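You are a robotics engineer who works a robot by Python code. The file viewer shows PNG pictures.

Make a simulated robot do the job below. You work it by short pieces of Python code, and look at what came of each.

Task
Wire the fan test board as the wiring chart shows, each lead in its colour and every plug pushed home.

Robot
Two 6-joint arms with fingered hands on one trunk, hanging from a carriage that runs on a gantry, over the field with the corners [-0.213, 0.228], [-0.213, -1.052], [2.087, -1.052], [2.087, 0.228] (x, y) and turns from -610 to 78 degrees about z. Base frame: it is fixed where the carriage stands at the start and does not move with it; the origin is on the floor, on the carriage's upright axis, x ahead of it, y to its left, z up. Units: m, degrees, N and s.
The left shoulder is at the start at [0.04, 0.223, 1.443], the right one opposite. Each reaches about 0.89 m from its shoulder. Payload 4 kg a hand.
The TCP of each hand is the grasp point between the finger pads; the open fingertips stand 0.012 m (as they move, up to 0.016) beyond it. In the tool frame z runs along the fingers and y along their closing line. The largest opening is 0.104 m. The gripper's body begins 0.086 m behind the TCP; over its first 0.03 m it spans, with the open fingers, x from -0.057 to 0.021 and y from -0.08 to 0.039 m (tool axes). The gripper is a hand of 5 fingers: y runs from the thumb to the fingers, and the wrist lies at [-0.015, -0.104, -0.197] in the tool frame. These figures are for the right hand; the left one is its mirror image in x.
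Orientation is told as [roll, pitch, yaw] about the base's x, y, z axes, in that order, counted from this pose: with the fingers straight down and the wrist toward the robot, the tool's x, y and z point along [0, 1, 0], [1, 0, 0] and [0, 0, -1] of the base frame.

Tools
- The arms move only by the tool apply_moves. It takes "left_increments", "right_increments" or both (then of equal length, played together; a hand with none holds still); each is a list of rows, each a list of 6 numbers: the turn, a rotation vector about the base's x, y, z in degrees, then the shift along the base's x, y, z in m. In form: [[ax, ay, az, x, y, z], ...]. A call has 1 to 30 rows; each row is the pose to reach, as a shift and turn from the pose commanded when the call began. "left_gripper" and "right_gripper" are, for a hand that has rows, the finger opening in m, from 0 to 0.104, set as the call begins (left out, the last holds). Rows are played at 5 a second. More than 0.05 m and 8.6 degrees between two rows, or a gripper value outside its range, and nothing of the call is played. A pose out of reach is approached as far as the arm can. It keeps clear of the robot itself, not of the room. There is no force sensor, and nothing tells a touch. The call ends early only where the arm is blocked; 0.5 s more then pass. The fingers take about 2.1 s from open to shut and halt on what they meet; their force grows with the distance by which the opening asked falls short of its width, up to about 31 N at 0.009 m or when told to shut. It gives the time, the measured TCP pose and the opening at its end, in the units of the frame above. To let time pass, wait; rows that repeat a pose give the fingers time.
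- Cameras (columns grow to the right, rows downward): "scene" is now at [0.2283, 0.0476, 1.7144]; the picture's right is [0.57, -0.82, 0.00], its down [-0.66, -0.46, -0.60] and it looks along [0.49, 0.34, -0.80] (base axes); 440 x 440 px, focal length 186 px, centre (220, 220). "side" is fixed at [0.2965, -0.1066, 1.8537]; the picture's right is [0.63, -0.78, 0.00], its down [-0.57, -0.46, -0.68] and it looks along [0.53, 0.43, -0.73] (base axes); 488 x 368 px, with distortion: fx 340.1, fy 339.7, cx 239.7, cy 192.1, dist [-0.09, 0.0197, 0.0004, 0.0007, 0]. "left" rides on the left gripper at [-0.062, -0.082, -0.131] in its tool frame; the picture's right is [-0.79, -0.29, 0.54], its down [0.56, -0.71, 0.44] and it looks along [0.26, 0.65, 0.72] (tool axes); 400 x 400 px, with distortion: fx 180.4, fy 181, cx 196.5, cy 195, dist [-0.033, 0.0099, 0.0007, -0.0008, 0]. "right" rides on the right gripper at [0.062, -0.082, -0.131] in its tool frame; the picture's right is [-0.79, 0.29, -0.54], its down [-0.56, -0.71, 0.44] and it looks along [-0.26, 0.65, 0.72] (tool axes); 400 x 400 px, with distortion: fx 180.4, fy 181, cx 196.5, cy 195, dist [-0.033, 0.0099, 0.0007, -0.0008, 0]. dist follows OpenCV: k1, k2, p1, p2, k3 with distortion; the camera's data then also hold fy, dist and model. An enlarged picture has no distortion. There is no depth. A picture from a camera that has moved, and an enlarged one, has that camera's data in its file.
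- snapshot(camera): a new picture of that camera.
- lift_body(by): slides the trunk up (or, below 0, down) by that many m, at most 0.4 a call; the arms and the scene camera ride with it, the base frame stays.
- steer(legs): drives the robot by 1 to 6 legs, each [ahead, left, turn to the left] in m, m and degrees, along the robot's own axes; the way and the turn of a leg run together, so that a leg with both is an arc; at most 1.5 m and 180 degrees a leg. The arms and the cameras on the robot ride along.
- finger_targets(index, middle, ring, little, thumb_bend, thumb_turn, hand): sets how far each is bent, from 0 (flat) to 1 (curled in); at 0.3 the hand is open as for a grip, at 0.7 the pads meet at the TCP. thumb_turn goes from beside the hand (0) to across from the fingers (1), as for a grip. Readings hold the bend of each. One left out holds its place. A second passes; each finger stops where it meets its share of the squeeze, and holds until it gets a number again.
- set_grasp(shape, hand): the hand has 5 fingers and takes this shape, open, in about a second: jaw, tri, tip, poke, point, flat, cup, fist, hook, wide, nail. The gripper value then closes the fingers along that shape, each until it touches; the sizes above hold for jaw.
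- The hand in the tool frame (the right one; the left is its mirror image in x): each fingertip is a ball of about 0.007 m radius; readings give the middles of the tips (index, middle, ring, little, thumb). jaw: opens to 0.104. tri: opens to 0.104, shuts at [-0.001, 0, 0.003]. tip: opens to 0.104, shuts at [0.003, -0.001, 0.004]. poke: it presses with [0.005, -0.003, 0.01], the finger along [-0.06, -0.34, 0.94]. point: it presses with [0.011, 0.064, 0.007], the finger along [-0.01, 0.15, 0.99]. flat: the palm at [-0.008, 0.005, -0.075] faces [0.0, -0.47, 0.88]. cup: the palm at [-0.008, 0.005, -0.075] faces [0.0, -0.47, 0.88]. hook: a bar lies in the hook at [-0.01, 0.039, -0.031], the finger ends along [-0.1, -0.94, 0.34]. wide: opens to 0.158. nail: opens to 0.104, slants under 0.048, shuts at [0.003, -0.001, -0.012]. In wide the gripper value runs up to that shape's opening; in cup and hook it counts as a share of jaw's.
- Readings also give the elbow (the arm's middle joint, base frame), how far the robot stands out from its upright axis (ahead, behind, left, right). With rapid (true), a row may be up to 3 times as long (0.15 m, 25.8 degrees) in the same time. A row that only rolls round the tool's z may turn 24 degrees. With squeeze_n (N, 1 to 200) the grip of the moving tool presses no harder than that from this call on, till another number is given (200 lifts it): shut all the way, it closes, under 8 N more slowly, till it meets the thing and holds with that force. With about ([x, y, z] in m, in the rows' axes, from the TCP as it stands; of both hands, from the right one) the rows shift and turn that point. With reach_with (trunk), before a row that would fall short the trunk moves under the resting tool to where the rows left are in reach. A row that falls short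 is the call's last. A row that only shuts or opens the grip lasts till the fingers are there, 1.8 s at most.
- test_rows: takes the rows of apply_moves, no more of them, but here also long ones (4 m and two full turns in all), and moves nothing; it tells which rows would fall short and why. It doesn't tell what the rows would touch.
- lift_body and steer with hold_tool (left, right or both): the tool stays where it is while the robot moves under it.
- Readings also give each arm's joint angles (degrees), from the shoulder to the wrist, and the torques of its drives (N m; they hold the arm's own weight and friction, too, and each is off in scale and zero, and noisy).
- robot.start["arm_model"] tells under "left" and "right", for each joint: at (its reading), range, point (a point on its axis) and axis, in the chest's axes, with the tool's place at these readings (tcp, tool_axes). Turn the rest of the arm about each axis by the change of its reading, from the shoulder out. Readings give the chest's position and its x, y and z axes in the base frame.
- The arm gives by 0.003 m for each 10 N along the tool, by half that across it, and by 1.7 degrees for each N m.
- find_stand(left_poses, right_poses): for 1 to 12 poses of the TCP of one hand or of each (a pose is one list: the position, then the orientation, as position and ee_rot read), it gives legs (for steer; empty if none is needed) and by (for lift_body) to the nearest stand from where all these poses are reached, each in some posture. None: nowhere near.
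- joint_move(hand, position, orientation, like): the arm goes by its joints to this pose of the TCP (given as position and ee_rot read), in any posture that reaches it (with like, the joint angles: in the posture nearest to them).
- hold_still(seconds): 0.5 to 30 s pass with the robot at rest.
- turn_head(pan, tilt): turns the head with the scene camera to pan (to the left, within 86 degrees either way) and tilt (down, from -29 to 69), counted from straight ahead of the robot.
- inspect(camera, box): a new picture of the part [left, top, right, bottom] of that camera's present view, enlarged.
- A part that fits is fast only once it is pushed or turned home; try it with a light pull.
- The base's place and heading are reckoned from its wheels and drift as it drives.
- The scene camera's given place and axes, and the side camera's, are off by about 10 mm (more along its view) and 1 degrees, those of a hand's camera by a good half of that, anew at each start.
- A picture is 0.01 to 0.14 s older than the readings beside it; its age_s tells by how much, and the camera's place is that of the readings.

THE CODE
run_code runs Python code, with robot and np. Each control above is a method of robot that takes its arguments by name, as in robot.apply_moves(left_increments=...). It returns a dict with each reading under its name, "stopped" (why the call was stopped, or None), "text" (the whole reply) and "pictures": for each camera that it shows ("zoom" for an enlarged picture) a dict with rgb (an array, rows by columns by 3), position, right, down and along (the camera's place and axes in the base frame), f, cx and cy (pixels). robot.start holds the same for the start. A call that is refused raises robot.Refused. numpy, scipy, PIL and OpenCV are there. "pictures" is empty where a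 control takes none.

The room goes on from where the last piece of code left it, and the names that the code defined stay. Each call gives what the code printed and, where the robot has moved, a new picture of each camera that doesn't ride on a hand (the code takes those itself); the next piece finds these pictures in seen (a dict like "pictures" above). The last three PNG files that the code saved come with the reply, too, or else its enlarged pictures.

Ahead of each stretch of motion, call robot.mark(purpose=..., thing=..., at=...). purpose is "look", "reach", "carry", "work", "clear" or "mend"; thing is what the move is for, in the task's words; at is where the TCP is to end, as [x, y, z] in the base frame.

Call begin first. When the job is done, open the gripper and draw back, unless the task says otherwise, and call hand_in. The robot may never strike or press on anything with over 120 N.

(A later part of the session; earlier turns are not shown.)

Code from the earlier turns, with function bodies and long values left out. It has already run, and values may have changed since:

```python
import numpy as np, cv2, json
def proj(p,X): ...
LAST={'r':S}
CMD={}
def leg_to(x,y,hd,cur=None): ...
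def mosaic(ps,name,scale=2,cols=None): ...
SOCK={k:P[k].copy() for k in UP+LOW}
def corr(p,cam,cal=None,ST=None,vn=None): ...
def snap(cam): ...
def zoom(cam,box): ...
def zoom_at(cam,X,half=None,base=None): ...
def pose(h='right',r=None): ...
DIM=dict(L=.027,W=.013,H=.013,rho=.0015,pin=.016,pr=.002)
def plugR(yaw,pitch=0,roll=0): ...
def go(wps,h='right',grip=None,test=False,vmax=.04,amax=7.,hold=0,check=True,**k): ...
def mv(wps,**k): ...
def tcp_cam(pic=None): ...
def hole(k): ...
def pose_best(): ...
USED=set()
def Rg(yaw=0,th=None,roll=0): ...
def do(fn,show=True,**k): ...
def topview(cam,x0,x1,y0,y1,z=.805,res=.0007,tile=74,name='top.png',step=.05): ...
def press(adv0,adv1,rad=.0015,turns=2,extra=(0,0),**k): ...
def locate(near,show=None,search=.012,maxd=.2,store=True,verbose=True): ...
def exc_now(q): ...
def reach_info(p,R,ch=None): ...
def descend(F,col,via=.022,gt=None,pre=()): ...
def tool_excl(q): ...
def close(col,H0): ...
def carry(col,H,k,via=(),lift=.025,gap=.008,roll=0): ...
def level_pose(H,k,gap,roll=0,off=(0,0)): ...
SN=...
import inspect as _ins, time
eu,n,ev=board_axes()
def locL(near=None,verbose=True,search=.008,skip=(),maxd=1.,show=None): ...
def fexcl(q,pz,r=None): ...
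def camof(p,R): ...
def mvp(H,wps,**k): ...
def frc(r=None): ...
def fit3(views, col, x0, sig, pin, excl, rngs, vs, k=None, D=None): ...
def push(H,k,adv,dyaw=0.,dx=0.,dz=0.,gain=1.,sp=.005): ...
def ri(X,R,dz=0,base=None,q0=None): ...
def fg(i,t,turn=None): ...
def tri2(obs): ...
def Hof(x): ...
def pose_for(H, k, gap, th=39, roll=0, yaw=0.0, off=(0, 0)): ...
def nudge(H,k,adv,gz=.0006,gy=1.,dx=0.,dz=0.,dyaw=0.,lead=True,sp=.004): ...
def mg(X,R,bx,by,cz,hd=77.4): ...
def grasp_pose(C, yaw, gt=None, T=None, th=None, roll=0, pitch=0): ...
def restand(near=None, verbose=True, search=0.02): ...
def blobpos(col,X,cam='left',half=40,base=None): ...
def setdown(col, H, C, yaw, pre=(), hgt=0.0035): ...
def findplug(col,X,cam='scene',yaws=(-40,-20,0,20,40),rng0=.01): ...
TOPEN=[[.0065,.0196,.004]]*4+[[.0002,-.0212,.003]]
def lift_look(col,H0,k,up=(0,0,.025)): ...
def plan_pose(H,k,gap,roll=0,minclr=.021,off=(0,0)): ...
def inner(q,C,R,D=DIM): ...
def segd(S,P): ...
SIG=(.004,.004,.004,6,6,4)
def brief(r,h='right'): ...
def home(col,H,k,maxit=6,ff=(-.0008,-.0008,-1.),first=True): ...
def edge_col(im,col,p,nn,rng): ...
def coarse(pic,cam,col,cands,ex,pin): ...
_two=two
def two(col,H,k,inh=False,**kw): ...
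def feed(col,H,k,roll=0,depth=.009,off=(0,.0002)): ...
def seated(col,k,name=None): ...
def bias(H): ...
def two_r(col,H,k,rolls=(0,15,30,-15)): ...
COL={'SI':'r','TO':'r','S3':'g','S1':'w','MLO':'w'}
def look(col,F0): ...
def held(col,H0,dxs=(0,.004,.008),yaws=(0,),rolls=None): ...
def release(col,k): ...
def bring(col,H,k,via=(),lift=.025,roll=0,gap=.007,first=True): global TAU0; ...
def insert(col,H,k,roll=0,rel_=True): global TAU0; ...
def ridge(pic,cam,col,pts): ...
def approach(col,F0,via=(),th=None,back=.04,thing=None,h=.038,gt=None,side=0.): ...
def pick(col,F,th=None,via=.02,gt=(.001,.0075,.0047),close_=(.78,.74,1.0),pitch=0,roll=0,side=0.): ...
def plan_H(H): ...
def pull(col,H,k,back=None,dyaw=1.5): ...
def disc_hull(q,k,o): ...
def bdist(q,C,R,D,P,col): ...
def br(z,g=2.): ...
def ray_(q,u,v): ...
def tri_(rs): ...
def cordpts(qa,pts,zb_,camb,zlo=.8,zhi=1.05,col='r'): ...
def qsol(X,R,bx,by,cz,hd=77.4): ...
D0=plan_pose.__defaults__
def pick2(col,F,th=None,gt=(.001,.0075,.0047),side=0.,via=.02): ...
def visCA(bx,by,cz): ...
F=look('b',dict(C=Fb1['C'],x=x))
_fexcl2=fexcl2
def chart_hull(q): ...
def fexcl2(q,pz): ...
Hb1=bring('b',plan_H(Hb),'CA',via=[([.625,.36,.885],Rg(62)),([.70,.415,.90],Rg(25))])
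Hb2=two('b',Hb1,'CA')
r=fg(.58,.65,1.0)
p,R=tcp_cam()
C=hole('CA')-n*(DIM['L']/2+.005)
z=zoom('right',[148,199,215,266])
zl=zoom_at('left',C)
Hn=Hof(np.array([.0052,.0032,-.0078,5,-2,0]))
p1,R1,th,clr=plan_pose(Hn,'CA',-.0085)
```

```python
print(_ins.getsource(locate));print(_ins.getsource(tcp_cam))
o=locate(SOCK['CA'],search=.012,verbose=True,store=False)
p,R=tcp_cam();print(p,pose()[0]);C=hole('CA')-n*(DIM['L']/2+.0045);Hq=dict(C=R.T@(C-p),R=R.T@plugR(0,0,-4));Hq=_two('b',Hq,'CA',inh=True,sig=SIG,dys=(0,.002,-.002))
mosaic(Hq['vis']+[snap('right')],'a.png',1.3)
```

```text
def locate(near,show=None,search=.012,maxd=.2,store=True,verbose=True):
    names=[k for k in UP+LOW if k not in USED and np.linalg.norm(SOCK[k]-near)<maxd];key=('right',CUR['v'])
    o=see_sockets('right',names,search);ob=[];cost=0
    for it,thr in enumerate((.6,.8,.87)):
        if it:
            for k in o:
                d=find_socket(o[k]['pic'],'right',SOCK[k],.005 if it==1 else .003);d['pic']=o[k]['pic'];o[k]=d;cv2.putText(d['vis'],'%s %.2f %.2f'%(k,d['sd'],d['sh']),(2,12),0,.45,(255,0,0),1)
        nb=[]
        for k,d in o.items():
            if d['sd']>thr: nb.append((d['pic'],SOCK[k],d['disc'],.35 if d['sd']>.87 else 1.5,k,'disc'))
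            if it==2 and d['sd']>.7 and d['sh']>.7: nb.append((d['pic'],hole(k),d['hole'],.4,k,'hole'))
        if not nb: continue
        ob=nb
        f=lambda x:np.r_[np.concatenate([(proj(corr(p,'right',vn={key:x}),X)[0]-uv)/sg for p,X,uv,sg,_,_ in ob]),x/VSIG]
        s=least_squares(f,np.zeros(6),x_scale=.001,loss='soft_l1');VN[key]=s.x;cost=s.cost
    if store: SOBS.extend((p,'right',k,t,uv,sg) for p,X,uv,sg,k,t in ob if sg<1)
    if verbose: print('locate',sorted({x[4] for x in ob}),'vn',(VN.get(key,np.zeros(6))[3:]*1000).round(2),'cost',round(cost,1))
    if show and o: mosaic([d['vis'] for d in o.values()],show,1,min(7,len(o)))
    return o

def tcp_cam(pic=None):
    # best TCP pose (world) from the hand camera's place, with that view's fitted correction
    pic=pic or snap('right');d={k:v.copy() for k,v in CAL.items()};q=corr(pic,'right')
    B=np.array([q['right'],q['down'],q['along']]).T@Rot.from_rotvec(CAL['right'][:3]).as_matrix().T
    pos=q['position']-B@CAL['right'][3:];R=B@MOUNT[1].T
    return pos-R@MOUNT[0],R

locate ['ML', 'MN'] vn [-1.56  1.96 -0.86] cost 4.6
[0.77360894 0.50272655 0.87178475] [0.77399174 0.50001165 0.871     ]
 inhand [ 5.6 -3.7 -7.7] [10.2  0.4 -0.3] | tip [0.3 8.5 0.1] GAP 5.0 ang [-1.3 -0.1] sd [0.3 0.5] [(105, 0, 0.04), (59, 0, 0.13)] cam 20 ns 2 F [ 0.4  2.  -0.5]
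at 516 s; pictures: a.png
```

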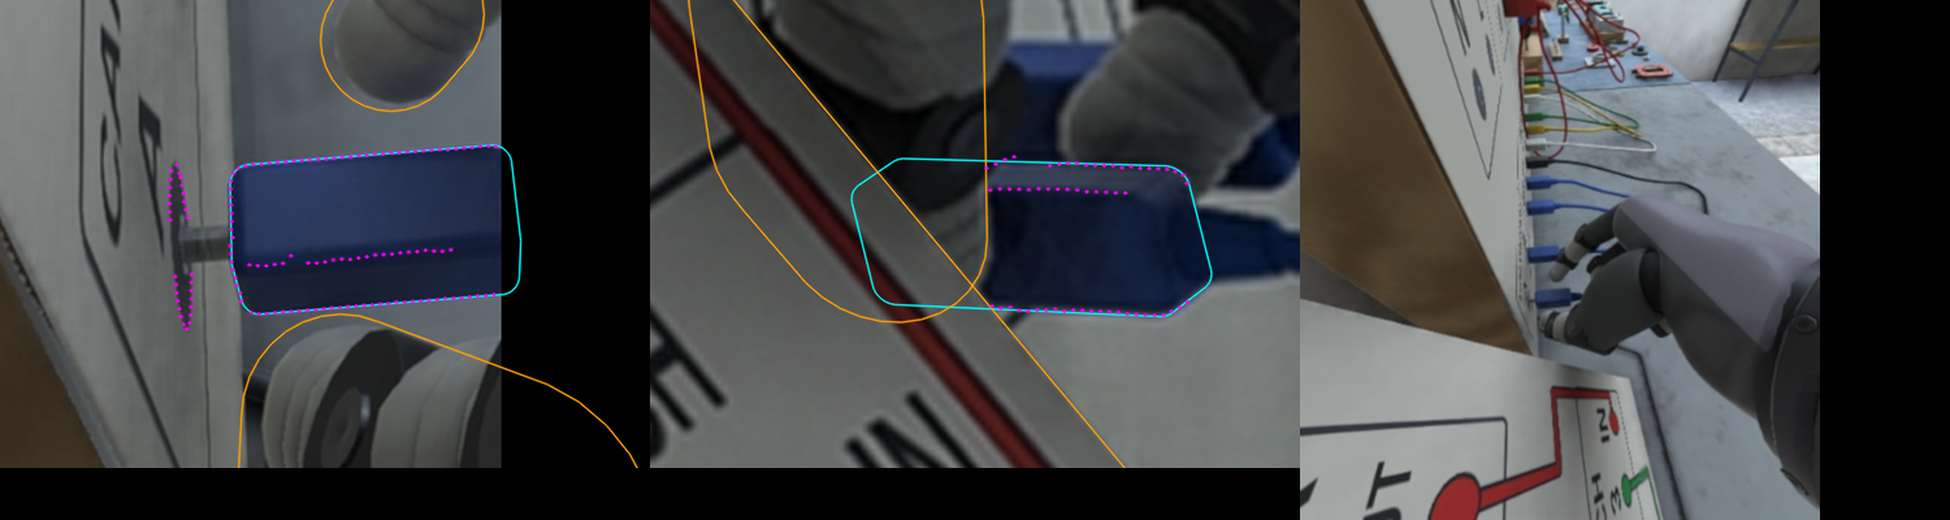

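```python
Hn=Hof(np.array([.0058,.0038,-.0076,6,-2,0]));p1,R1,th,clr=plan_pose(Hn,'CA',-.0085);print(p1,th,clr)
r=mvp(Hq,[(p1-n*.0005,R1,.008)]);TAU0=r['right_joint torques']
r=fg(.79,.75,1.0)
p,R=tcp_cam();C=hole('CA')-n*(DIM['L']/2+.005);Hq=dict(C=R.T@(C-p),R=R.T@plugR(0,0,-2));Hq=_two('b',Hq,'CA',inh=True,sig=SIG,dys=(0,.002,-.002))
mosaic(Hq['vis']+[snap('right')],'a.png',1.3)
```

```text
[0.77291322 0.49430607 0.87109576] 38.0 0.030718712338097875
t 517.2  [0.7719, 0.4923, 0.8701] [37.1, 7.9, -16.3] chest 1.346
  off mm [ 0.2 -2.1 -1. ] deg [-0.19 -0.01 -0.03] rows 3
t 518.4 [0.6, 1.0, 1.0, 1.0, 0.73, 1.0] [0.0071, 0.0208, 0.0044] [0.002, 0.0021, -0.0013]
 inhand [10.2  3.1 -7. ] [10.2 -3.5  7.9] | tip [-0.3  8.1 -0.2] GAP 5.4 ang [ 4.2 -1.5] sd [0.6 0.5] [(68, 0, 0.02), (43, 0, 0.12)] cam 43 ns 3 F [ 3.2 -0.5 -0.6]
at 518 s; pictures: scene, side, a.png
```

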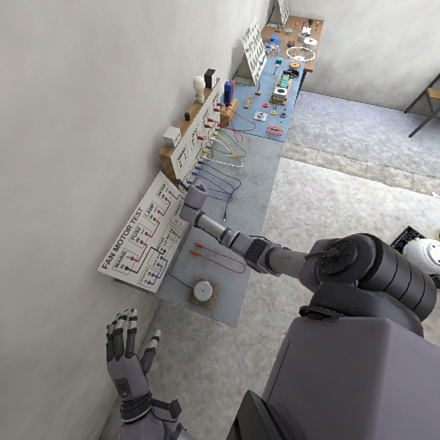

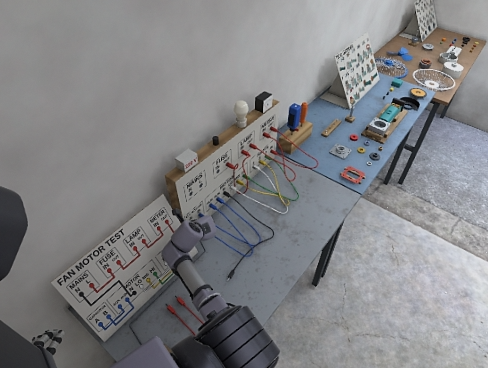

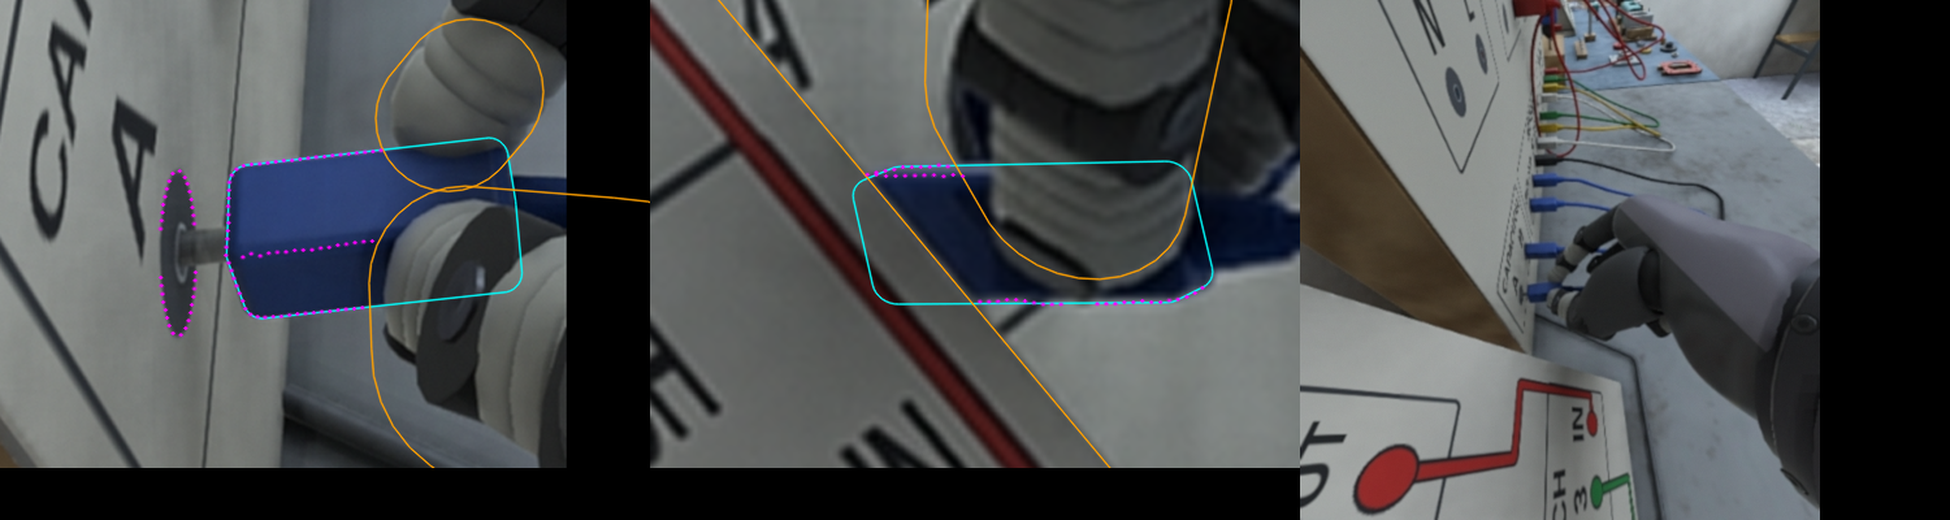

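```python
robot.mark(purpose='work',thing='second blue lead, push plug home in %s'%SN['CA'],at=(Hq['pz'][0]+n*.008).round(3).tolist())
r=nudge(Hq,'CA',.0095,gy=.9,gz=.0004,lead=True)
def meas(col,H,k): return _two(col,H,k,inh=True,sig=SIG,dys=(0,-.002,-.0045,-.008))
Hx=meas('b',Hq,'CA');print(r['right_bend'])
mosaic(Hx['vis']+[snap('right')],'a.png',1.3)
```

```text
t 520.0  [0.7728, 0.4951, 0.8697] [36.9, 7.8, -20.1] chest 1.346
  off mm [  5.8 -10.9  -0.7] deg [-0.47  0.04 -0.09] rows 5
 inhand [ 5.5  1.1 -5.7] [ 6.6 -5.   7.2] | tip [ 0.5  8.2 -0.4] GAP 5.2 ang [-3.1 -3.3] sd [0.9 0.6] [(41, 0, 0.08), (9, 0, 0.37)] cam 36 ns 2 F [-1.8 11.  -2.1]
[0.69, 1.0, 1.0, 1.0, 0.7, 1.0]
at 520 s; pictures: scene, side, a.png
```

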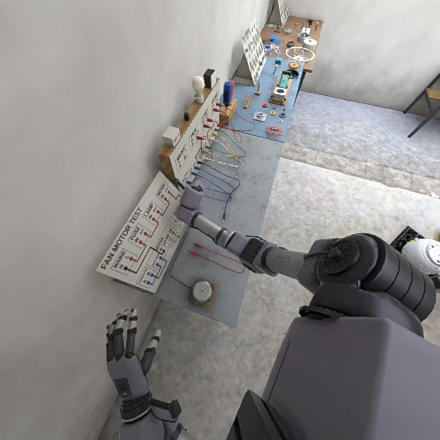

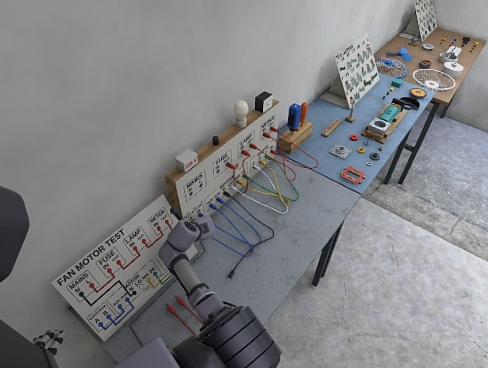

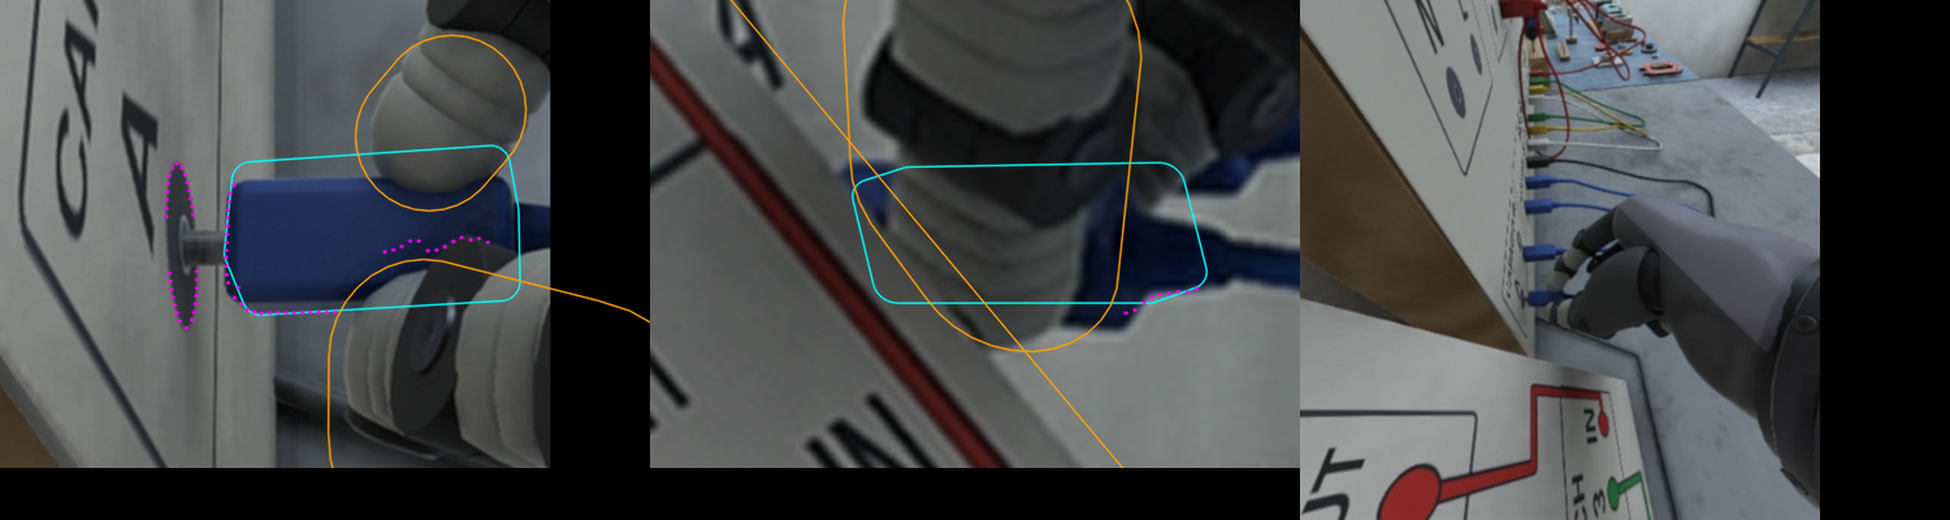

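```python
p,R=tcp_cam();best=None
for ro in(-12,-22,-32):
  for pi in(0,3):
    Rw=plugR(-5,pi,ro);C=hole('CA')-Rw[:,1]*(DIM['L']/2+.005);G=_two('b',dict(C=R.T@(C-p),R=R.T@Rw),'CA',inh=True,sig=SIG,quiet=True,rngs=(.002,.0015,.001,.0006))
    if best is None or G['W']['score']>best['W']['score']: best=G
Hx=_two('b',best,'CA',inh=True,sig=SIG,rngs=(.001,.0006));print(Hx['W']['x'][3:],LAST['r']['right_fingertips'][0],LAST['r']['right_fingertips'][4])
mosaic(Hx['vis'],'a.png',1.6)
```

```text
inhand [ 4.5  1.2 -7. ] [  4.5  -1.9 -15.7] | tip [ 0.6  8.5 -0.1] GAP 4.9 ang [-5.1 -0.2] sd [0.6 0.7] [(61, 0, 0.06), (8, 0, 0.32)] cam 34 ns 2 F [-1.8 11.  -2.1]
[ -5.12532847  -0.18520219 -16.03136533] [0.0068, 0.013, 0.0015] [-0.0013, -0.0066, 0.0034]
at 520 s; pictures: a.png
```

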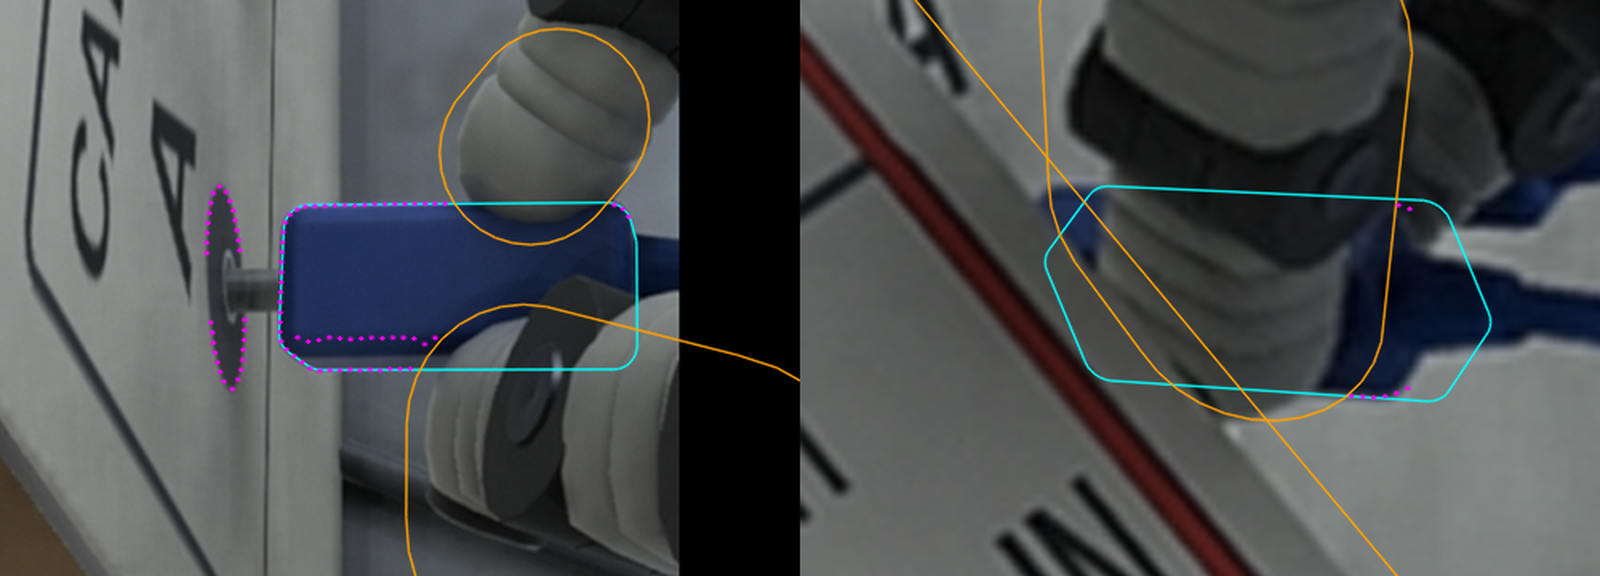

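```python
r=nudge(Hx,'CA',.0015,gy=1.,gz=0,dx=.0005,dz=.0005,lead=False,sp=.002)
def meas2(col,H,k,rolls=(0,8,-8),dys=(0,-.003)):
    best=None;locate(SOCK[k],search=.012,verbose=False,store=False) if (SOCK[k]-corr(snap('right'),'right')['position'])@n>.018 else None
    for ro in rolls:
        x=H['x'].copy();x[5]+=ro;G=_two(col,Hof(x),k,inh=True,sig=SIG,quiet=True,dys=dys)
        if best is None or G['W']['score']>best['W']['score']: best=G
    return _two(col,best,k,inh=True,sig=SIG,rngs=(.001,.0006))
Hx=meas2('b',Hx,'CA');print(r['right_bend'])
mosaic(Hx['vis'],'a.png',1.6)
```

```text
t 521.0  [0.7748, 0.4969, 0.8686] [36.5, 7.7, -15.4] chest 1.346
  off mm [ 0.7 -1.8 -2.5] deg [-0.54  0.1  -0.55] rows 4
 inhand [ 4.2  1.5 -7. ] [ 0.8 -2.6 -9.8] | tip [ 0.2  9.1 -0.4] GAP 4.4 ang [-4.2 -1.2] sd [0.5 0.6] [(59, 0, 0.07), (18, 0, 0.08)] cam 40 ns 2 F [-1.3  7.2  1.2]
[0.7, 1.0, 1.0, 1.0, 0.7, 1.0]
at 521 s; pictures: scene, side, a.png
```

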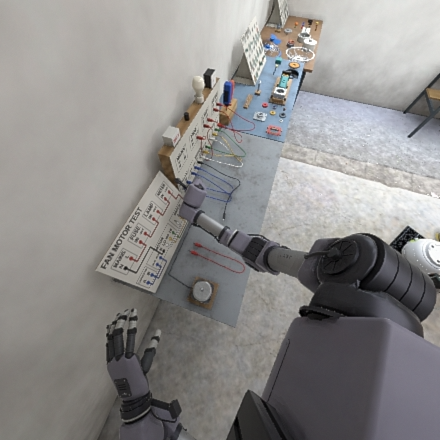

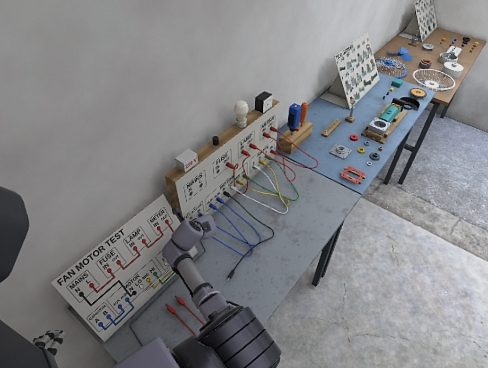

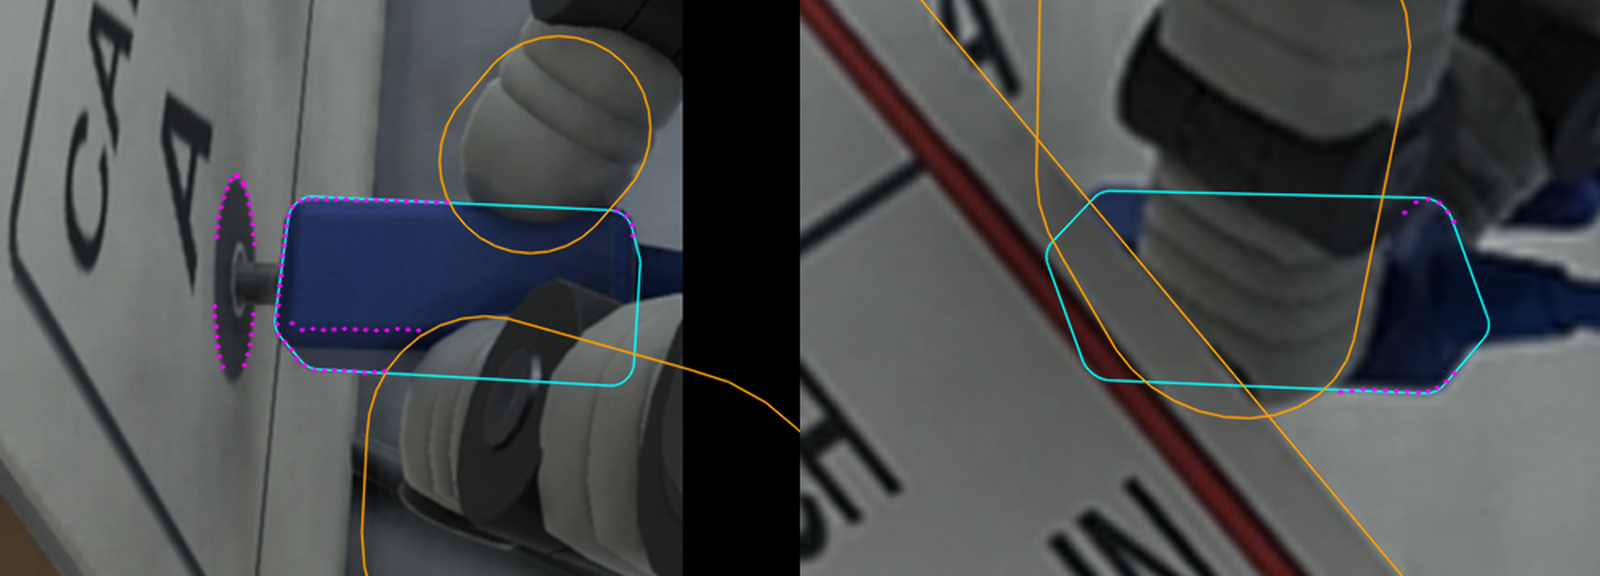

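```python
r=nudge(Hx,'CA',.003,gy=.8,gz=.0003,dx=.0008,lead=False,sp=.002)
Hx=meas2('b',Hx,'CA');print(r['right_bend'])
mosaic(Hx['vis'],'a.png',1.6)
```

```text
t 522.0  [0.7761, 0.5013, 0.8697] [36.7, 7.6, -11.8] chest 1.345
  off mm [ 1.7  1.1 -0.8] deg [-0.02 -0.27  0.14] rows 4
 inhand [ 3.2  1.6 -6. ] [ -0.3  -3.4 -10.5] | tip [ 0.3 13.4 -0.5] GAP 0.1 ang [-1.9 -2. ] sd [0.5 0.6] [(54, 0, 0.04), (16, 0, 0.08)] cam 40 ns 2 F [ 1.9  9.2 -0.5]
[0.7, 1.0, 1.0, 1.0, 0.7, 1.0]
at 522 s; pictures: scene, side, a.png
```

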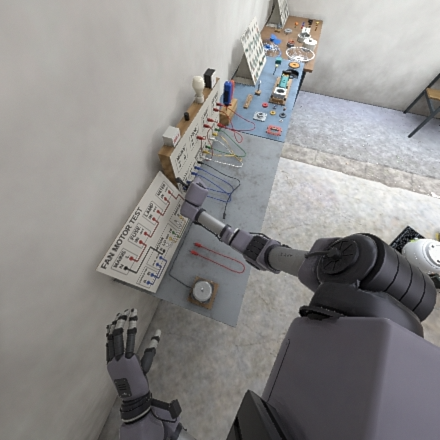

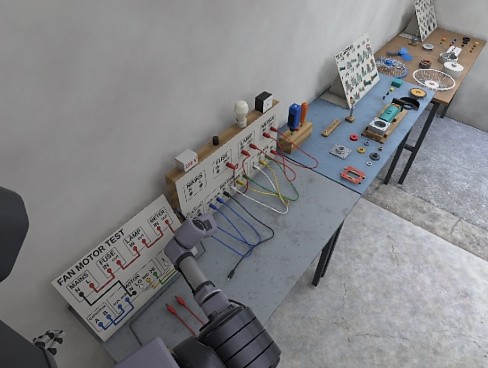

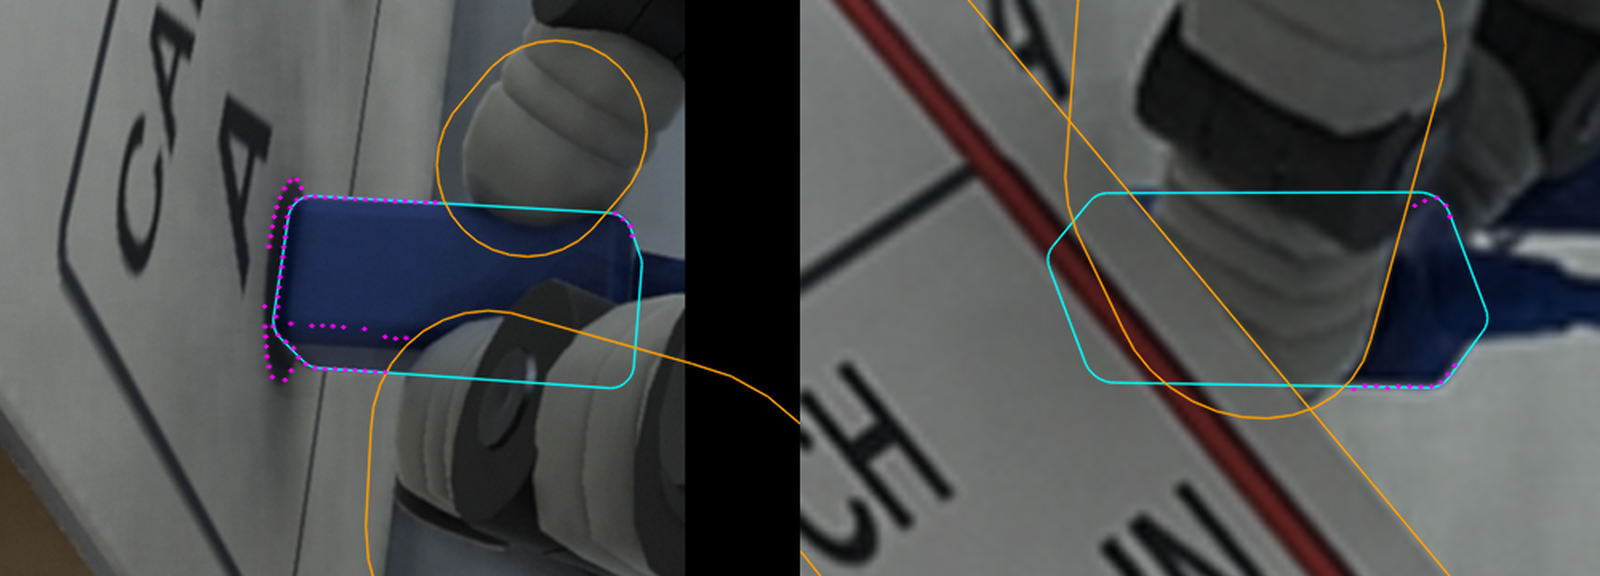

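```python
H2=pull('b',Hx,'CA',dyaw=.5);H2=meas2('b',H2,'CA');V=list(H2['vis'])
if H2['gap']<.0007:
    robot.mark(purpose='clear',thing='second blue lead, plug in %s'%SN['CA'],at=(pose()[0]-pose()[1][:,2]*.05).round(3).tolist())
    r=fg(.6,.62,1.0);print(frc());H3=meas2('b',H2,'CA');V+=H3['vis'];USED.add('CA');COL['CA']='b'
mosaic(V,'a.png',.95,4)
tv=topview('scene',.44,1.04,.06,.56,res=.0006,name='b.png',step=.02)
```

```text
t 523.1  [0.7772, 0.496, 0.8699] [37.1, 7.8, -11.0] chest 1.346
  off mm [ 1.9  5.7 -0.6] deg [ 0.37 -0.08  0.35] rows 4
 inhand [ 3.4  3.8 -6.6] [-1.5 -4.7 -8.5] | tip [ 0.4 13.3 -0.7] GAP 0.2 ang [-2.3 -2.8] sd [0.6 0.6] [(59, 0, 0.03), (18, 0, 0.15)] cam 45 ns 2 F [ 0.2 -4.4  4.5]
 inhand [ 3.4  3.8 -6.6] [-1.7 -5.  -8.3] | tip [ 0.5 13.3 -0.7] GAP 0.2 ang [-2.5 -3.1] sd [0.6 0.6] [(60, 0, 0.04), (18, 0, 0.17)] cam 44 ns 2 F [ 0.2 -4.4  4.5]
t 524.4 [0.6, 1.0, 1.0, 1.0, 0.62, 1.0] [0.0069, 0.0198, 0.0046] [0.0003, -0.0191, 0.0036]
[ 2.1  1.8 -1.5]
 inhand [ 2.9  5.9 -8.2] [-0.6 -3.8 -8.3] | tip [ 0.2 13.2 -0.5] GAP 0.3 ang [-1.5 -2. ] sd [0.3 0.6] [(111, 0, 0.03), (16, 0, 0.12)] cam 47 ns 2 F [ 2.1  1.8 -1.5]
at 524 s; pictures: scene, side, a.png, b.png
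```

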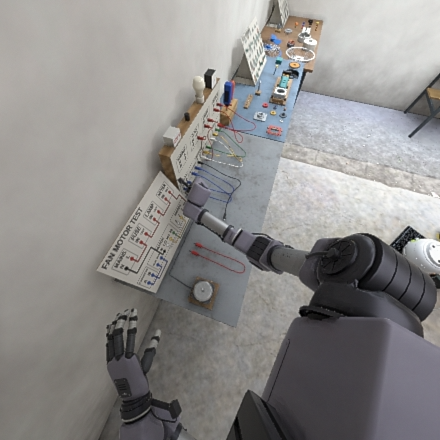

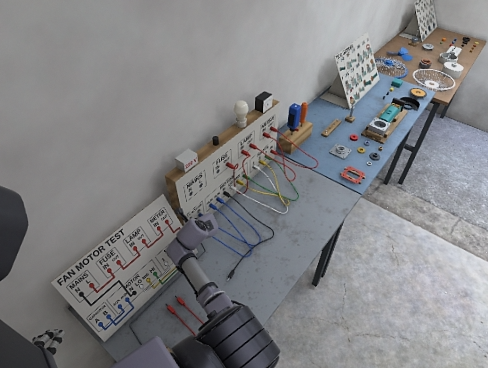

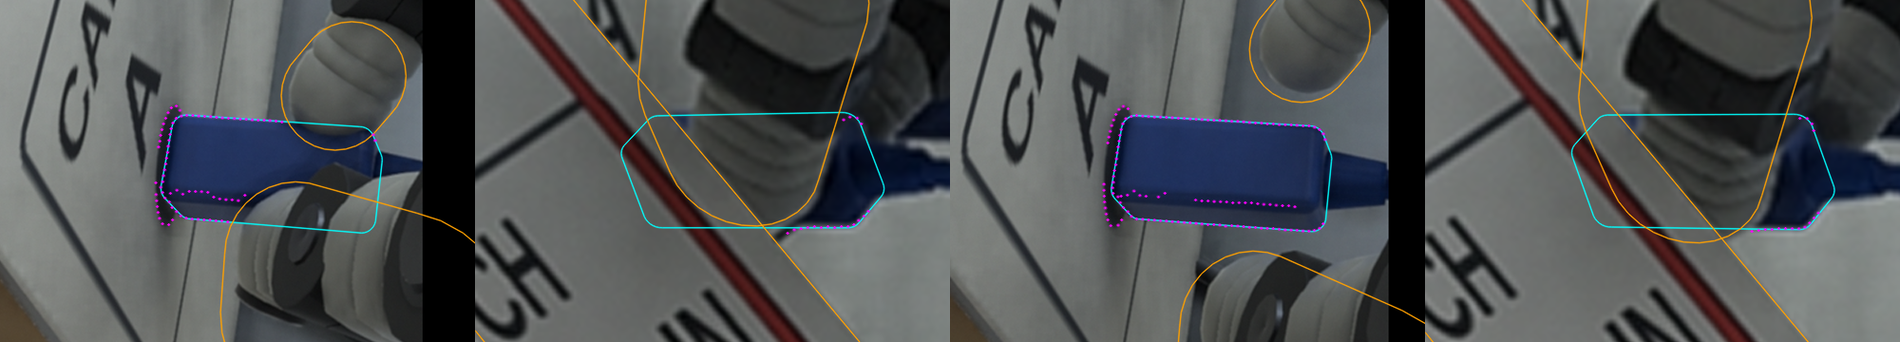

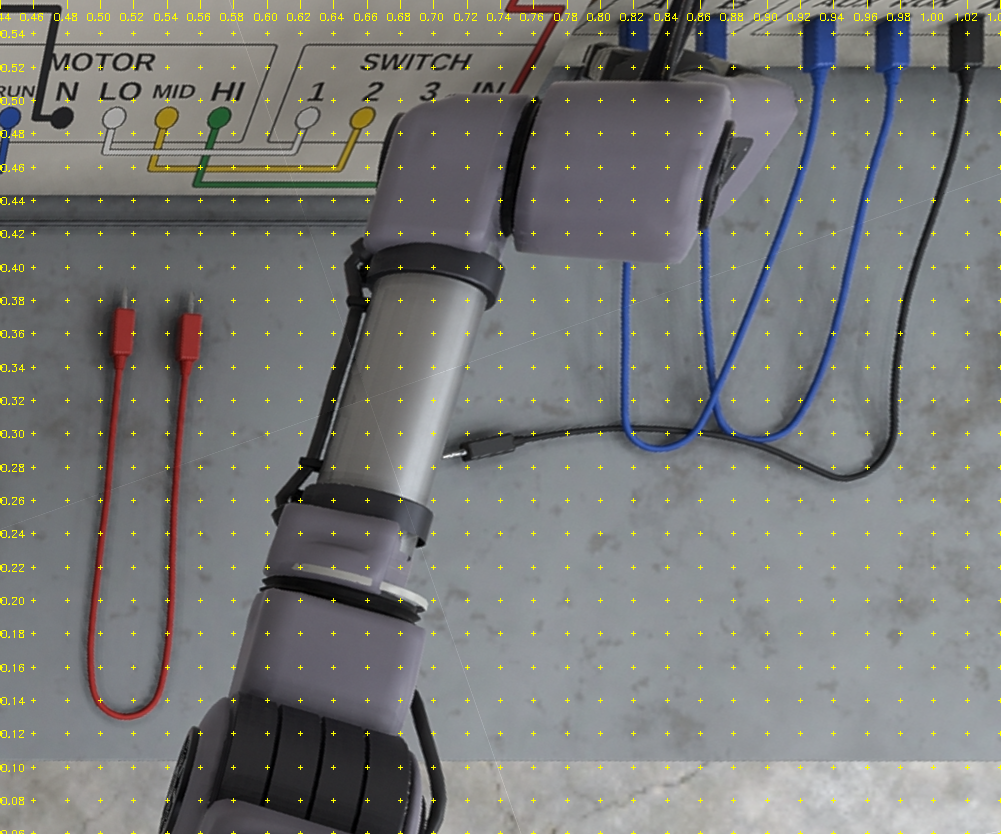

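```python
fexcl2=_fexcl2
Fr2=findplug('r',[.552,.359],'scene',yaws=(-8,0))
pg,Rn=grasp_pose(Fr2['C'],Fr2['x'][3],T=TOPEN);print([mg(pg-Rn[:,2]*h,Rn,.1915,.0127,1.346,77.2) for h in(0,.04,.06)],[mg(pg+[0,0,h],Rn,.1915,.0127,1.346,77.2) for h in(.03,.06,.1)])
F=approach('r',Fr2,via=[[.68,.385,.895]],thing='last red lead, first plug')
print(LAST['r']['right_bend'],LAST['r']['right_fingertips'][0],LAST['r']['right_fingertips'][4],LAST['r']['right_joint angles'])
mosaic([F['vis'][0],br(zoom_at('side',SOCK['CB']-n*.02),1.2),snap('right')],'a.png',1.3)
```

```text
found [0.5527 0.3568 0.8064] [-5.3 -0.2 -2.6] [(81, 0, 0.13)]
[8, 6, 5] [6, 4, 1]
Traceback (most recent call last):
  File "code261", line 4, in <module>
    F=approach('r',Fr2,via=[[.68,.385,.895]],thing='last red lead, first plug')
  File "code168", line 4, in approach
    r=mv(([(p-R[:,2]*back+[.004,0,0],R,.02)] if back else [])+[(np.array(v),Rn,.04) for v in via]+[(pa-Rn[:,2]*.015+[0,0,.008],Rn,.04),(pa,Rn,.02)])
  File "code29", line 10, in mv
    CMD['right']=pose_best();return go(wps,**k)
                                    ~~^^^^^^^^^
  File "code27", line 17, in go
    if 'fall short' in tx: raise RuntimeError(tx)
                           ^^^^^^^^^^^^^^^^^^^^^^
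RuntimeError: right hand would fall short: row 10, 11, 12 (row 10: the arm would meet the robot's body; short by 0.03 m and 0.0 degrees; another posture of the arm reaches the last pose; with reach_with the robot looks for a place from which the rows are in reach)
right fingertips at the last pose, as now bent (base frame): [[0.57, 0.324, 0.84], [0.541, 0.28, 0.884], [0.533, 0.264, 0.88], [0.526, 0.25, 0.875], [0.531, 0.328, 0.842]]
at 524 s; pictures: scene, side, 4491_zoom.png
```

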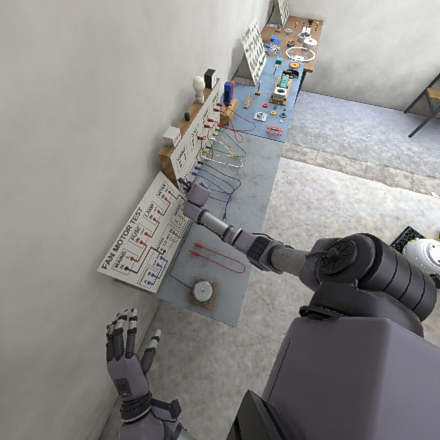

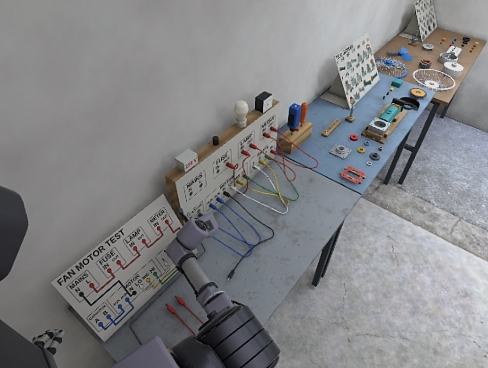

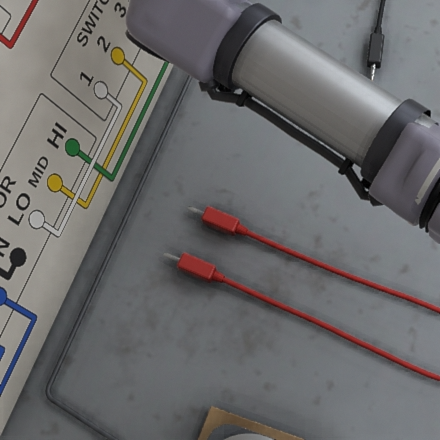

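```python
PS=dict(r2=([.551,.348,.812],-5),r2u=([.56,.35,.90],-5),r1=([.62,.38,.812],100),k1=([.738,.29,.812],100),k1b=([.738,.29,.812],90),FI=([.932,.50,1.005],-5),FIb=([.928,.505,1.005],-15),ML=([.842,.50,1.005],-5),MN=([.792,.50,1.005],-5),up=([.66,.38,1.0],0))
print(list(PS))
for bx,by,cz in[(.1915,.0127,1.346),(.16,.045,1.346),(.15,.045,1.346),(.14,.045,1.346),(.14,.06,1.346),(.15,.03,1.346)]:
    print((bx,by,cz),[mg(X_,Rg(y),bx,by,cz,77.2) for X_,y in PS.values()])
cx,cy,ch=LAST['r']['robot x, y, heading'];p,R=tcp_cam()
for bx,by in[(.16,.04),(.15,.04),(.14,.04)]:
    dv=np.array([bx-cx,by-cy,0]);CMD['right']=pose_best()
    W=[(p-R[:,2]*.04,R,.04),(np.array([.68,.385,.895]),Rn,.05),(pg-Rn[:,2]*.055-dv,Rn,.05),(pg-dv,Rn,.05),(pg-dv+[0,0,.03],Rn,.05),(np.array([.585,.36,.90])-dv,Rn,.05),(np.array([.67,.38,1.0])-dv,Rn,.05),(np.array([.80,.42,1.03])-dv,Rn,.05),(np.array([.932,.505,1.005])-dv,Rg(-12),.05)]
    print(bx,by,go(W,test=True,vmax=.05)[0][:230])
mosaic([snap('right')],'a.png',1)
```

```text
['r2', 'r2u', 'r1', 'k1', 'k1b', 'FI', 'FIb', 'ML', 'MN', 'up']
(0.1915, 0.0127, 1.346) [9, 5, 48, 48, 51, 47, 43, 38, 34, 22]
(0.16, 0.045, 1.346) [14, 12, 49, 46, 52, 48, 45, 39, 34, 18]
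(0.15, 0.045, 1.346) [16, 15, 49, 43, 52, 45, 42, 41, 35, 19]
(0.14, 0.045, 1.346) [18, 17, 48, 39, 48, 42, 39, 42, 36, 19]
(0.14, 0.06, 1.346) [19, 18, 50, 41, 50, 47, 43, 41, 35, 17]
(0.15, 0.03, 1.346) [16, 14, 48, 41, 50, 41, 37, 42, 36, 21]
0.16 0.04 every row is in reach
right fingertips at the last pose, as now bent (base frame): [[0.985, 0.478, 1.002], [0.951, 0.438, 1.046], [0.941, 0.423, 1.041], [0.932, 0.409, 1.036], [0.946, 0.487, 1.004]]
0.15 0.04 every row is in reach
right fingertips at the last pose, as now bent (base frame): [[0.995, 0.478, 1.002], [0.961, 0.438, 1.046], [0.951, 0.423, 1.041], [0.942, 0.409, 1.036], [0.956, 0.487, 1.004]]
0.14 0.04 every row is in reach
right fingertips at the last pose, as now bent (base frame): [[1.005, 0.478, 1.002], [0.971, 0.438, 1.046], [0.961, 0.423, 1.041], [0.952, 0.409, 1.036], [0.966, 0.487, 1.004]]
at 524 s; pictures: scene, side, a.png
```

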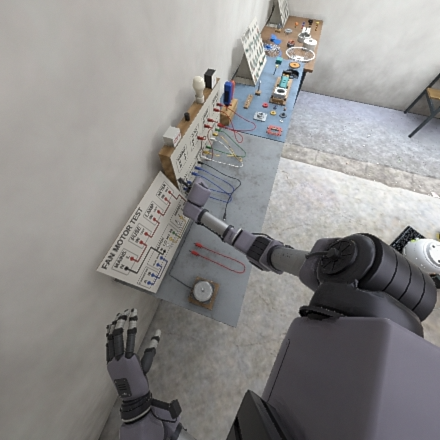

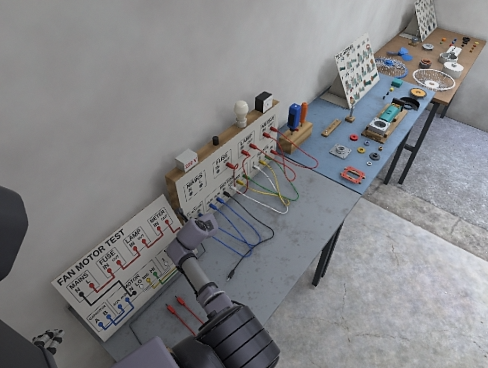

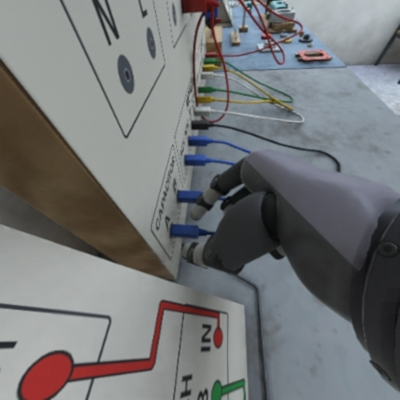

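```python
BX,BY=.148,.04;cx,cy,ch=LAST['r']['robot x, y, heading'];dv=np.array([BX-cx,BY-cy,0])
pa=pg-Rn[:,2]*.05+[.003,0,0];p,R=tcp_cam()
robot.mark(purpose='reach',thing='last red lead, first plug',at=pg.round(3).tolist())
r=mv([(p-R[:,2]*.04+[.003,0,0],R,.02),(np.array([.70,.375,.895]),Rn,.04),(pa-dv,Rn,.035)])
r=do('steer',show=False,legs=[leg_to(BX,BY,77.2)]);print(r['stopped'],r['robot x, y, heading'],r['time']);restand()
x=Fr2['x'].copy();x[4:]=0;F=look('r',dict(C=Fr2['C'],x=x));print(tcp_cam()[0],LAST['r']['right_bend'],LAST['r']['right_fingertips'][0],LAST['r']['right_fingertips'][4])
b=locL();mosaic([F['vis'][0],br(zoom_at('left',SOCK['ML']-n*.02,base=b),1.2),snap('right')],'a.png',1.3)
```

```text
t 526.9  [0.596, 0.2895, 0.8526] [35.3, 7.7, -15.6] chest 1.346
  off mm [ 2.9 -1.7 -0.4] deg [0.03 0.1  0.26] rows 11
None [0.1461, 0.0392, 77.2] 528.1
stand 9 [-0.2 -0.4] -0.09 n 3 3 cost 1.6 [ 0.4  0.2 -0.3] [-0.5 -0.1 -0.2]
plug [0.5498 0.3577 0.8051] [-4.6  0.   0.1] [(118, 0, 0.02)]
[0.55427148 0.31406201 0.8521629 ] [0.6, 1.0, 1.0, 1.0, 0.62, 1.0] [0.0069, 0.0198, 0.0046] [0.0003, -0.0191, 0.0036]
locL 3 rms px 0.03 [ 0.4  0.4 -0.3]
at 528 s; pictures: scene, side, a.png
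```

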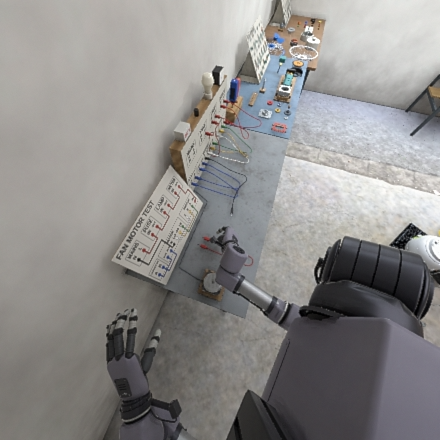

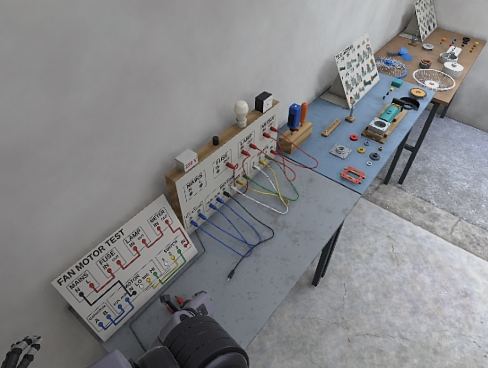

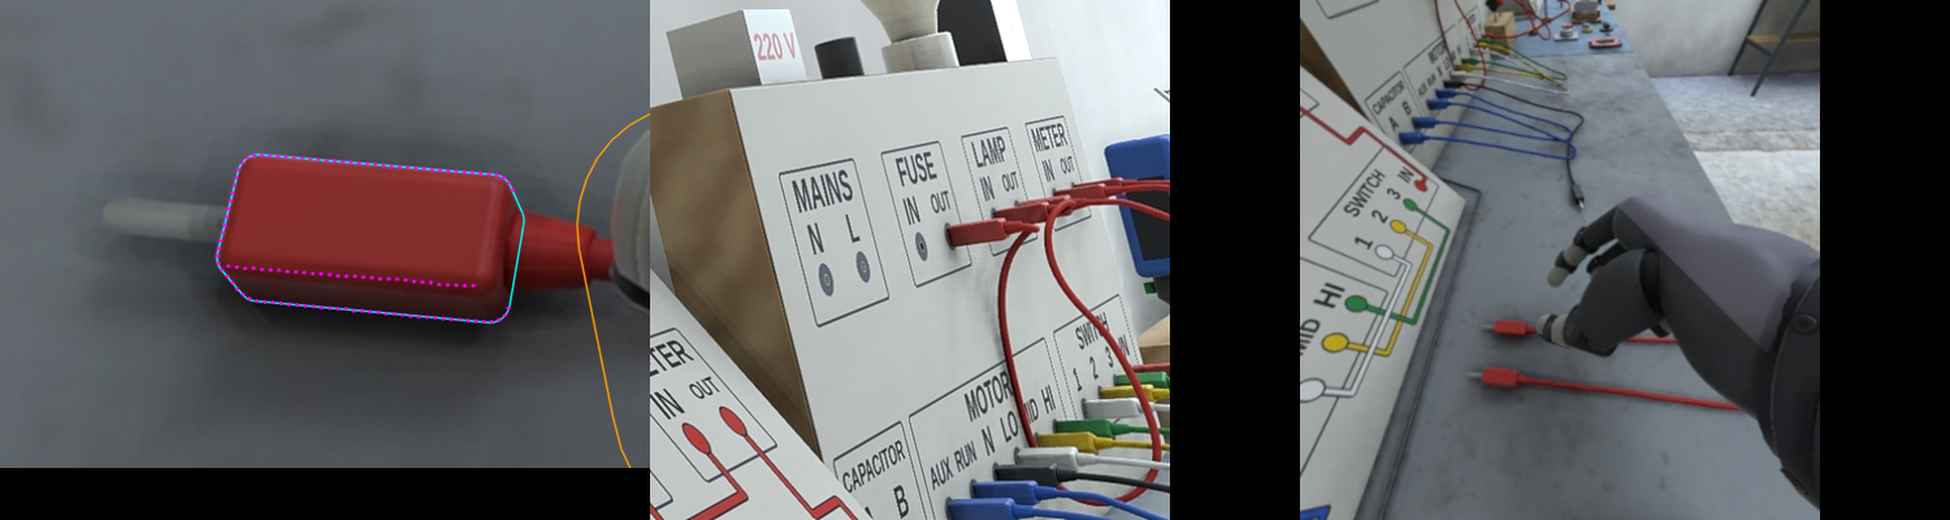

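```python
zs=zoom_at('scene',np.array([.38,.28,.85]));zl=zoom('left',[250,250,400,400])
q=corr(zs,'scene');print(q['position'])
im=br(zs,1.2).copy()
for z_,c in((.80,(255,0,0)),(.85,(0,255,0)),(.90,(0,0,255))):
    u,v=proj(q,np.array([.37,.28,z_]))[0];cv2.circle(im,(int(u),int(v)),3,c,-1)
p,R=tcp_cam();print('wrist',p+R@[-.015,-.104,-.197])
mosaic([im,br(zl,1.3)],'a.png',2)
```

```text
[0.2676754  0.21542351 1.60787337]
wrist [0.44123496 0.21467954 1.0170746 ]
at 528 s; pictures: a.png
```

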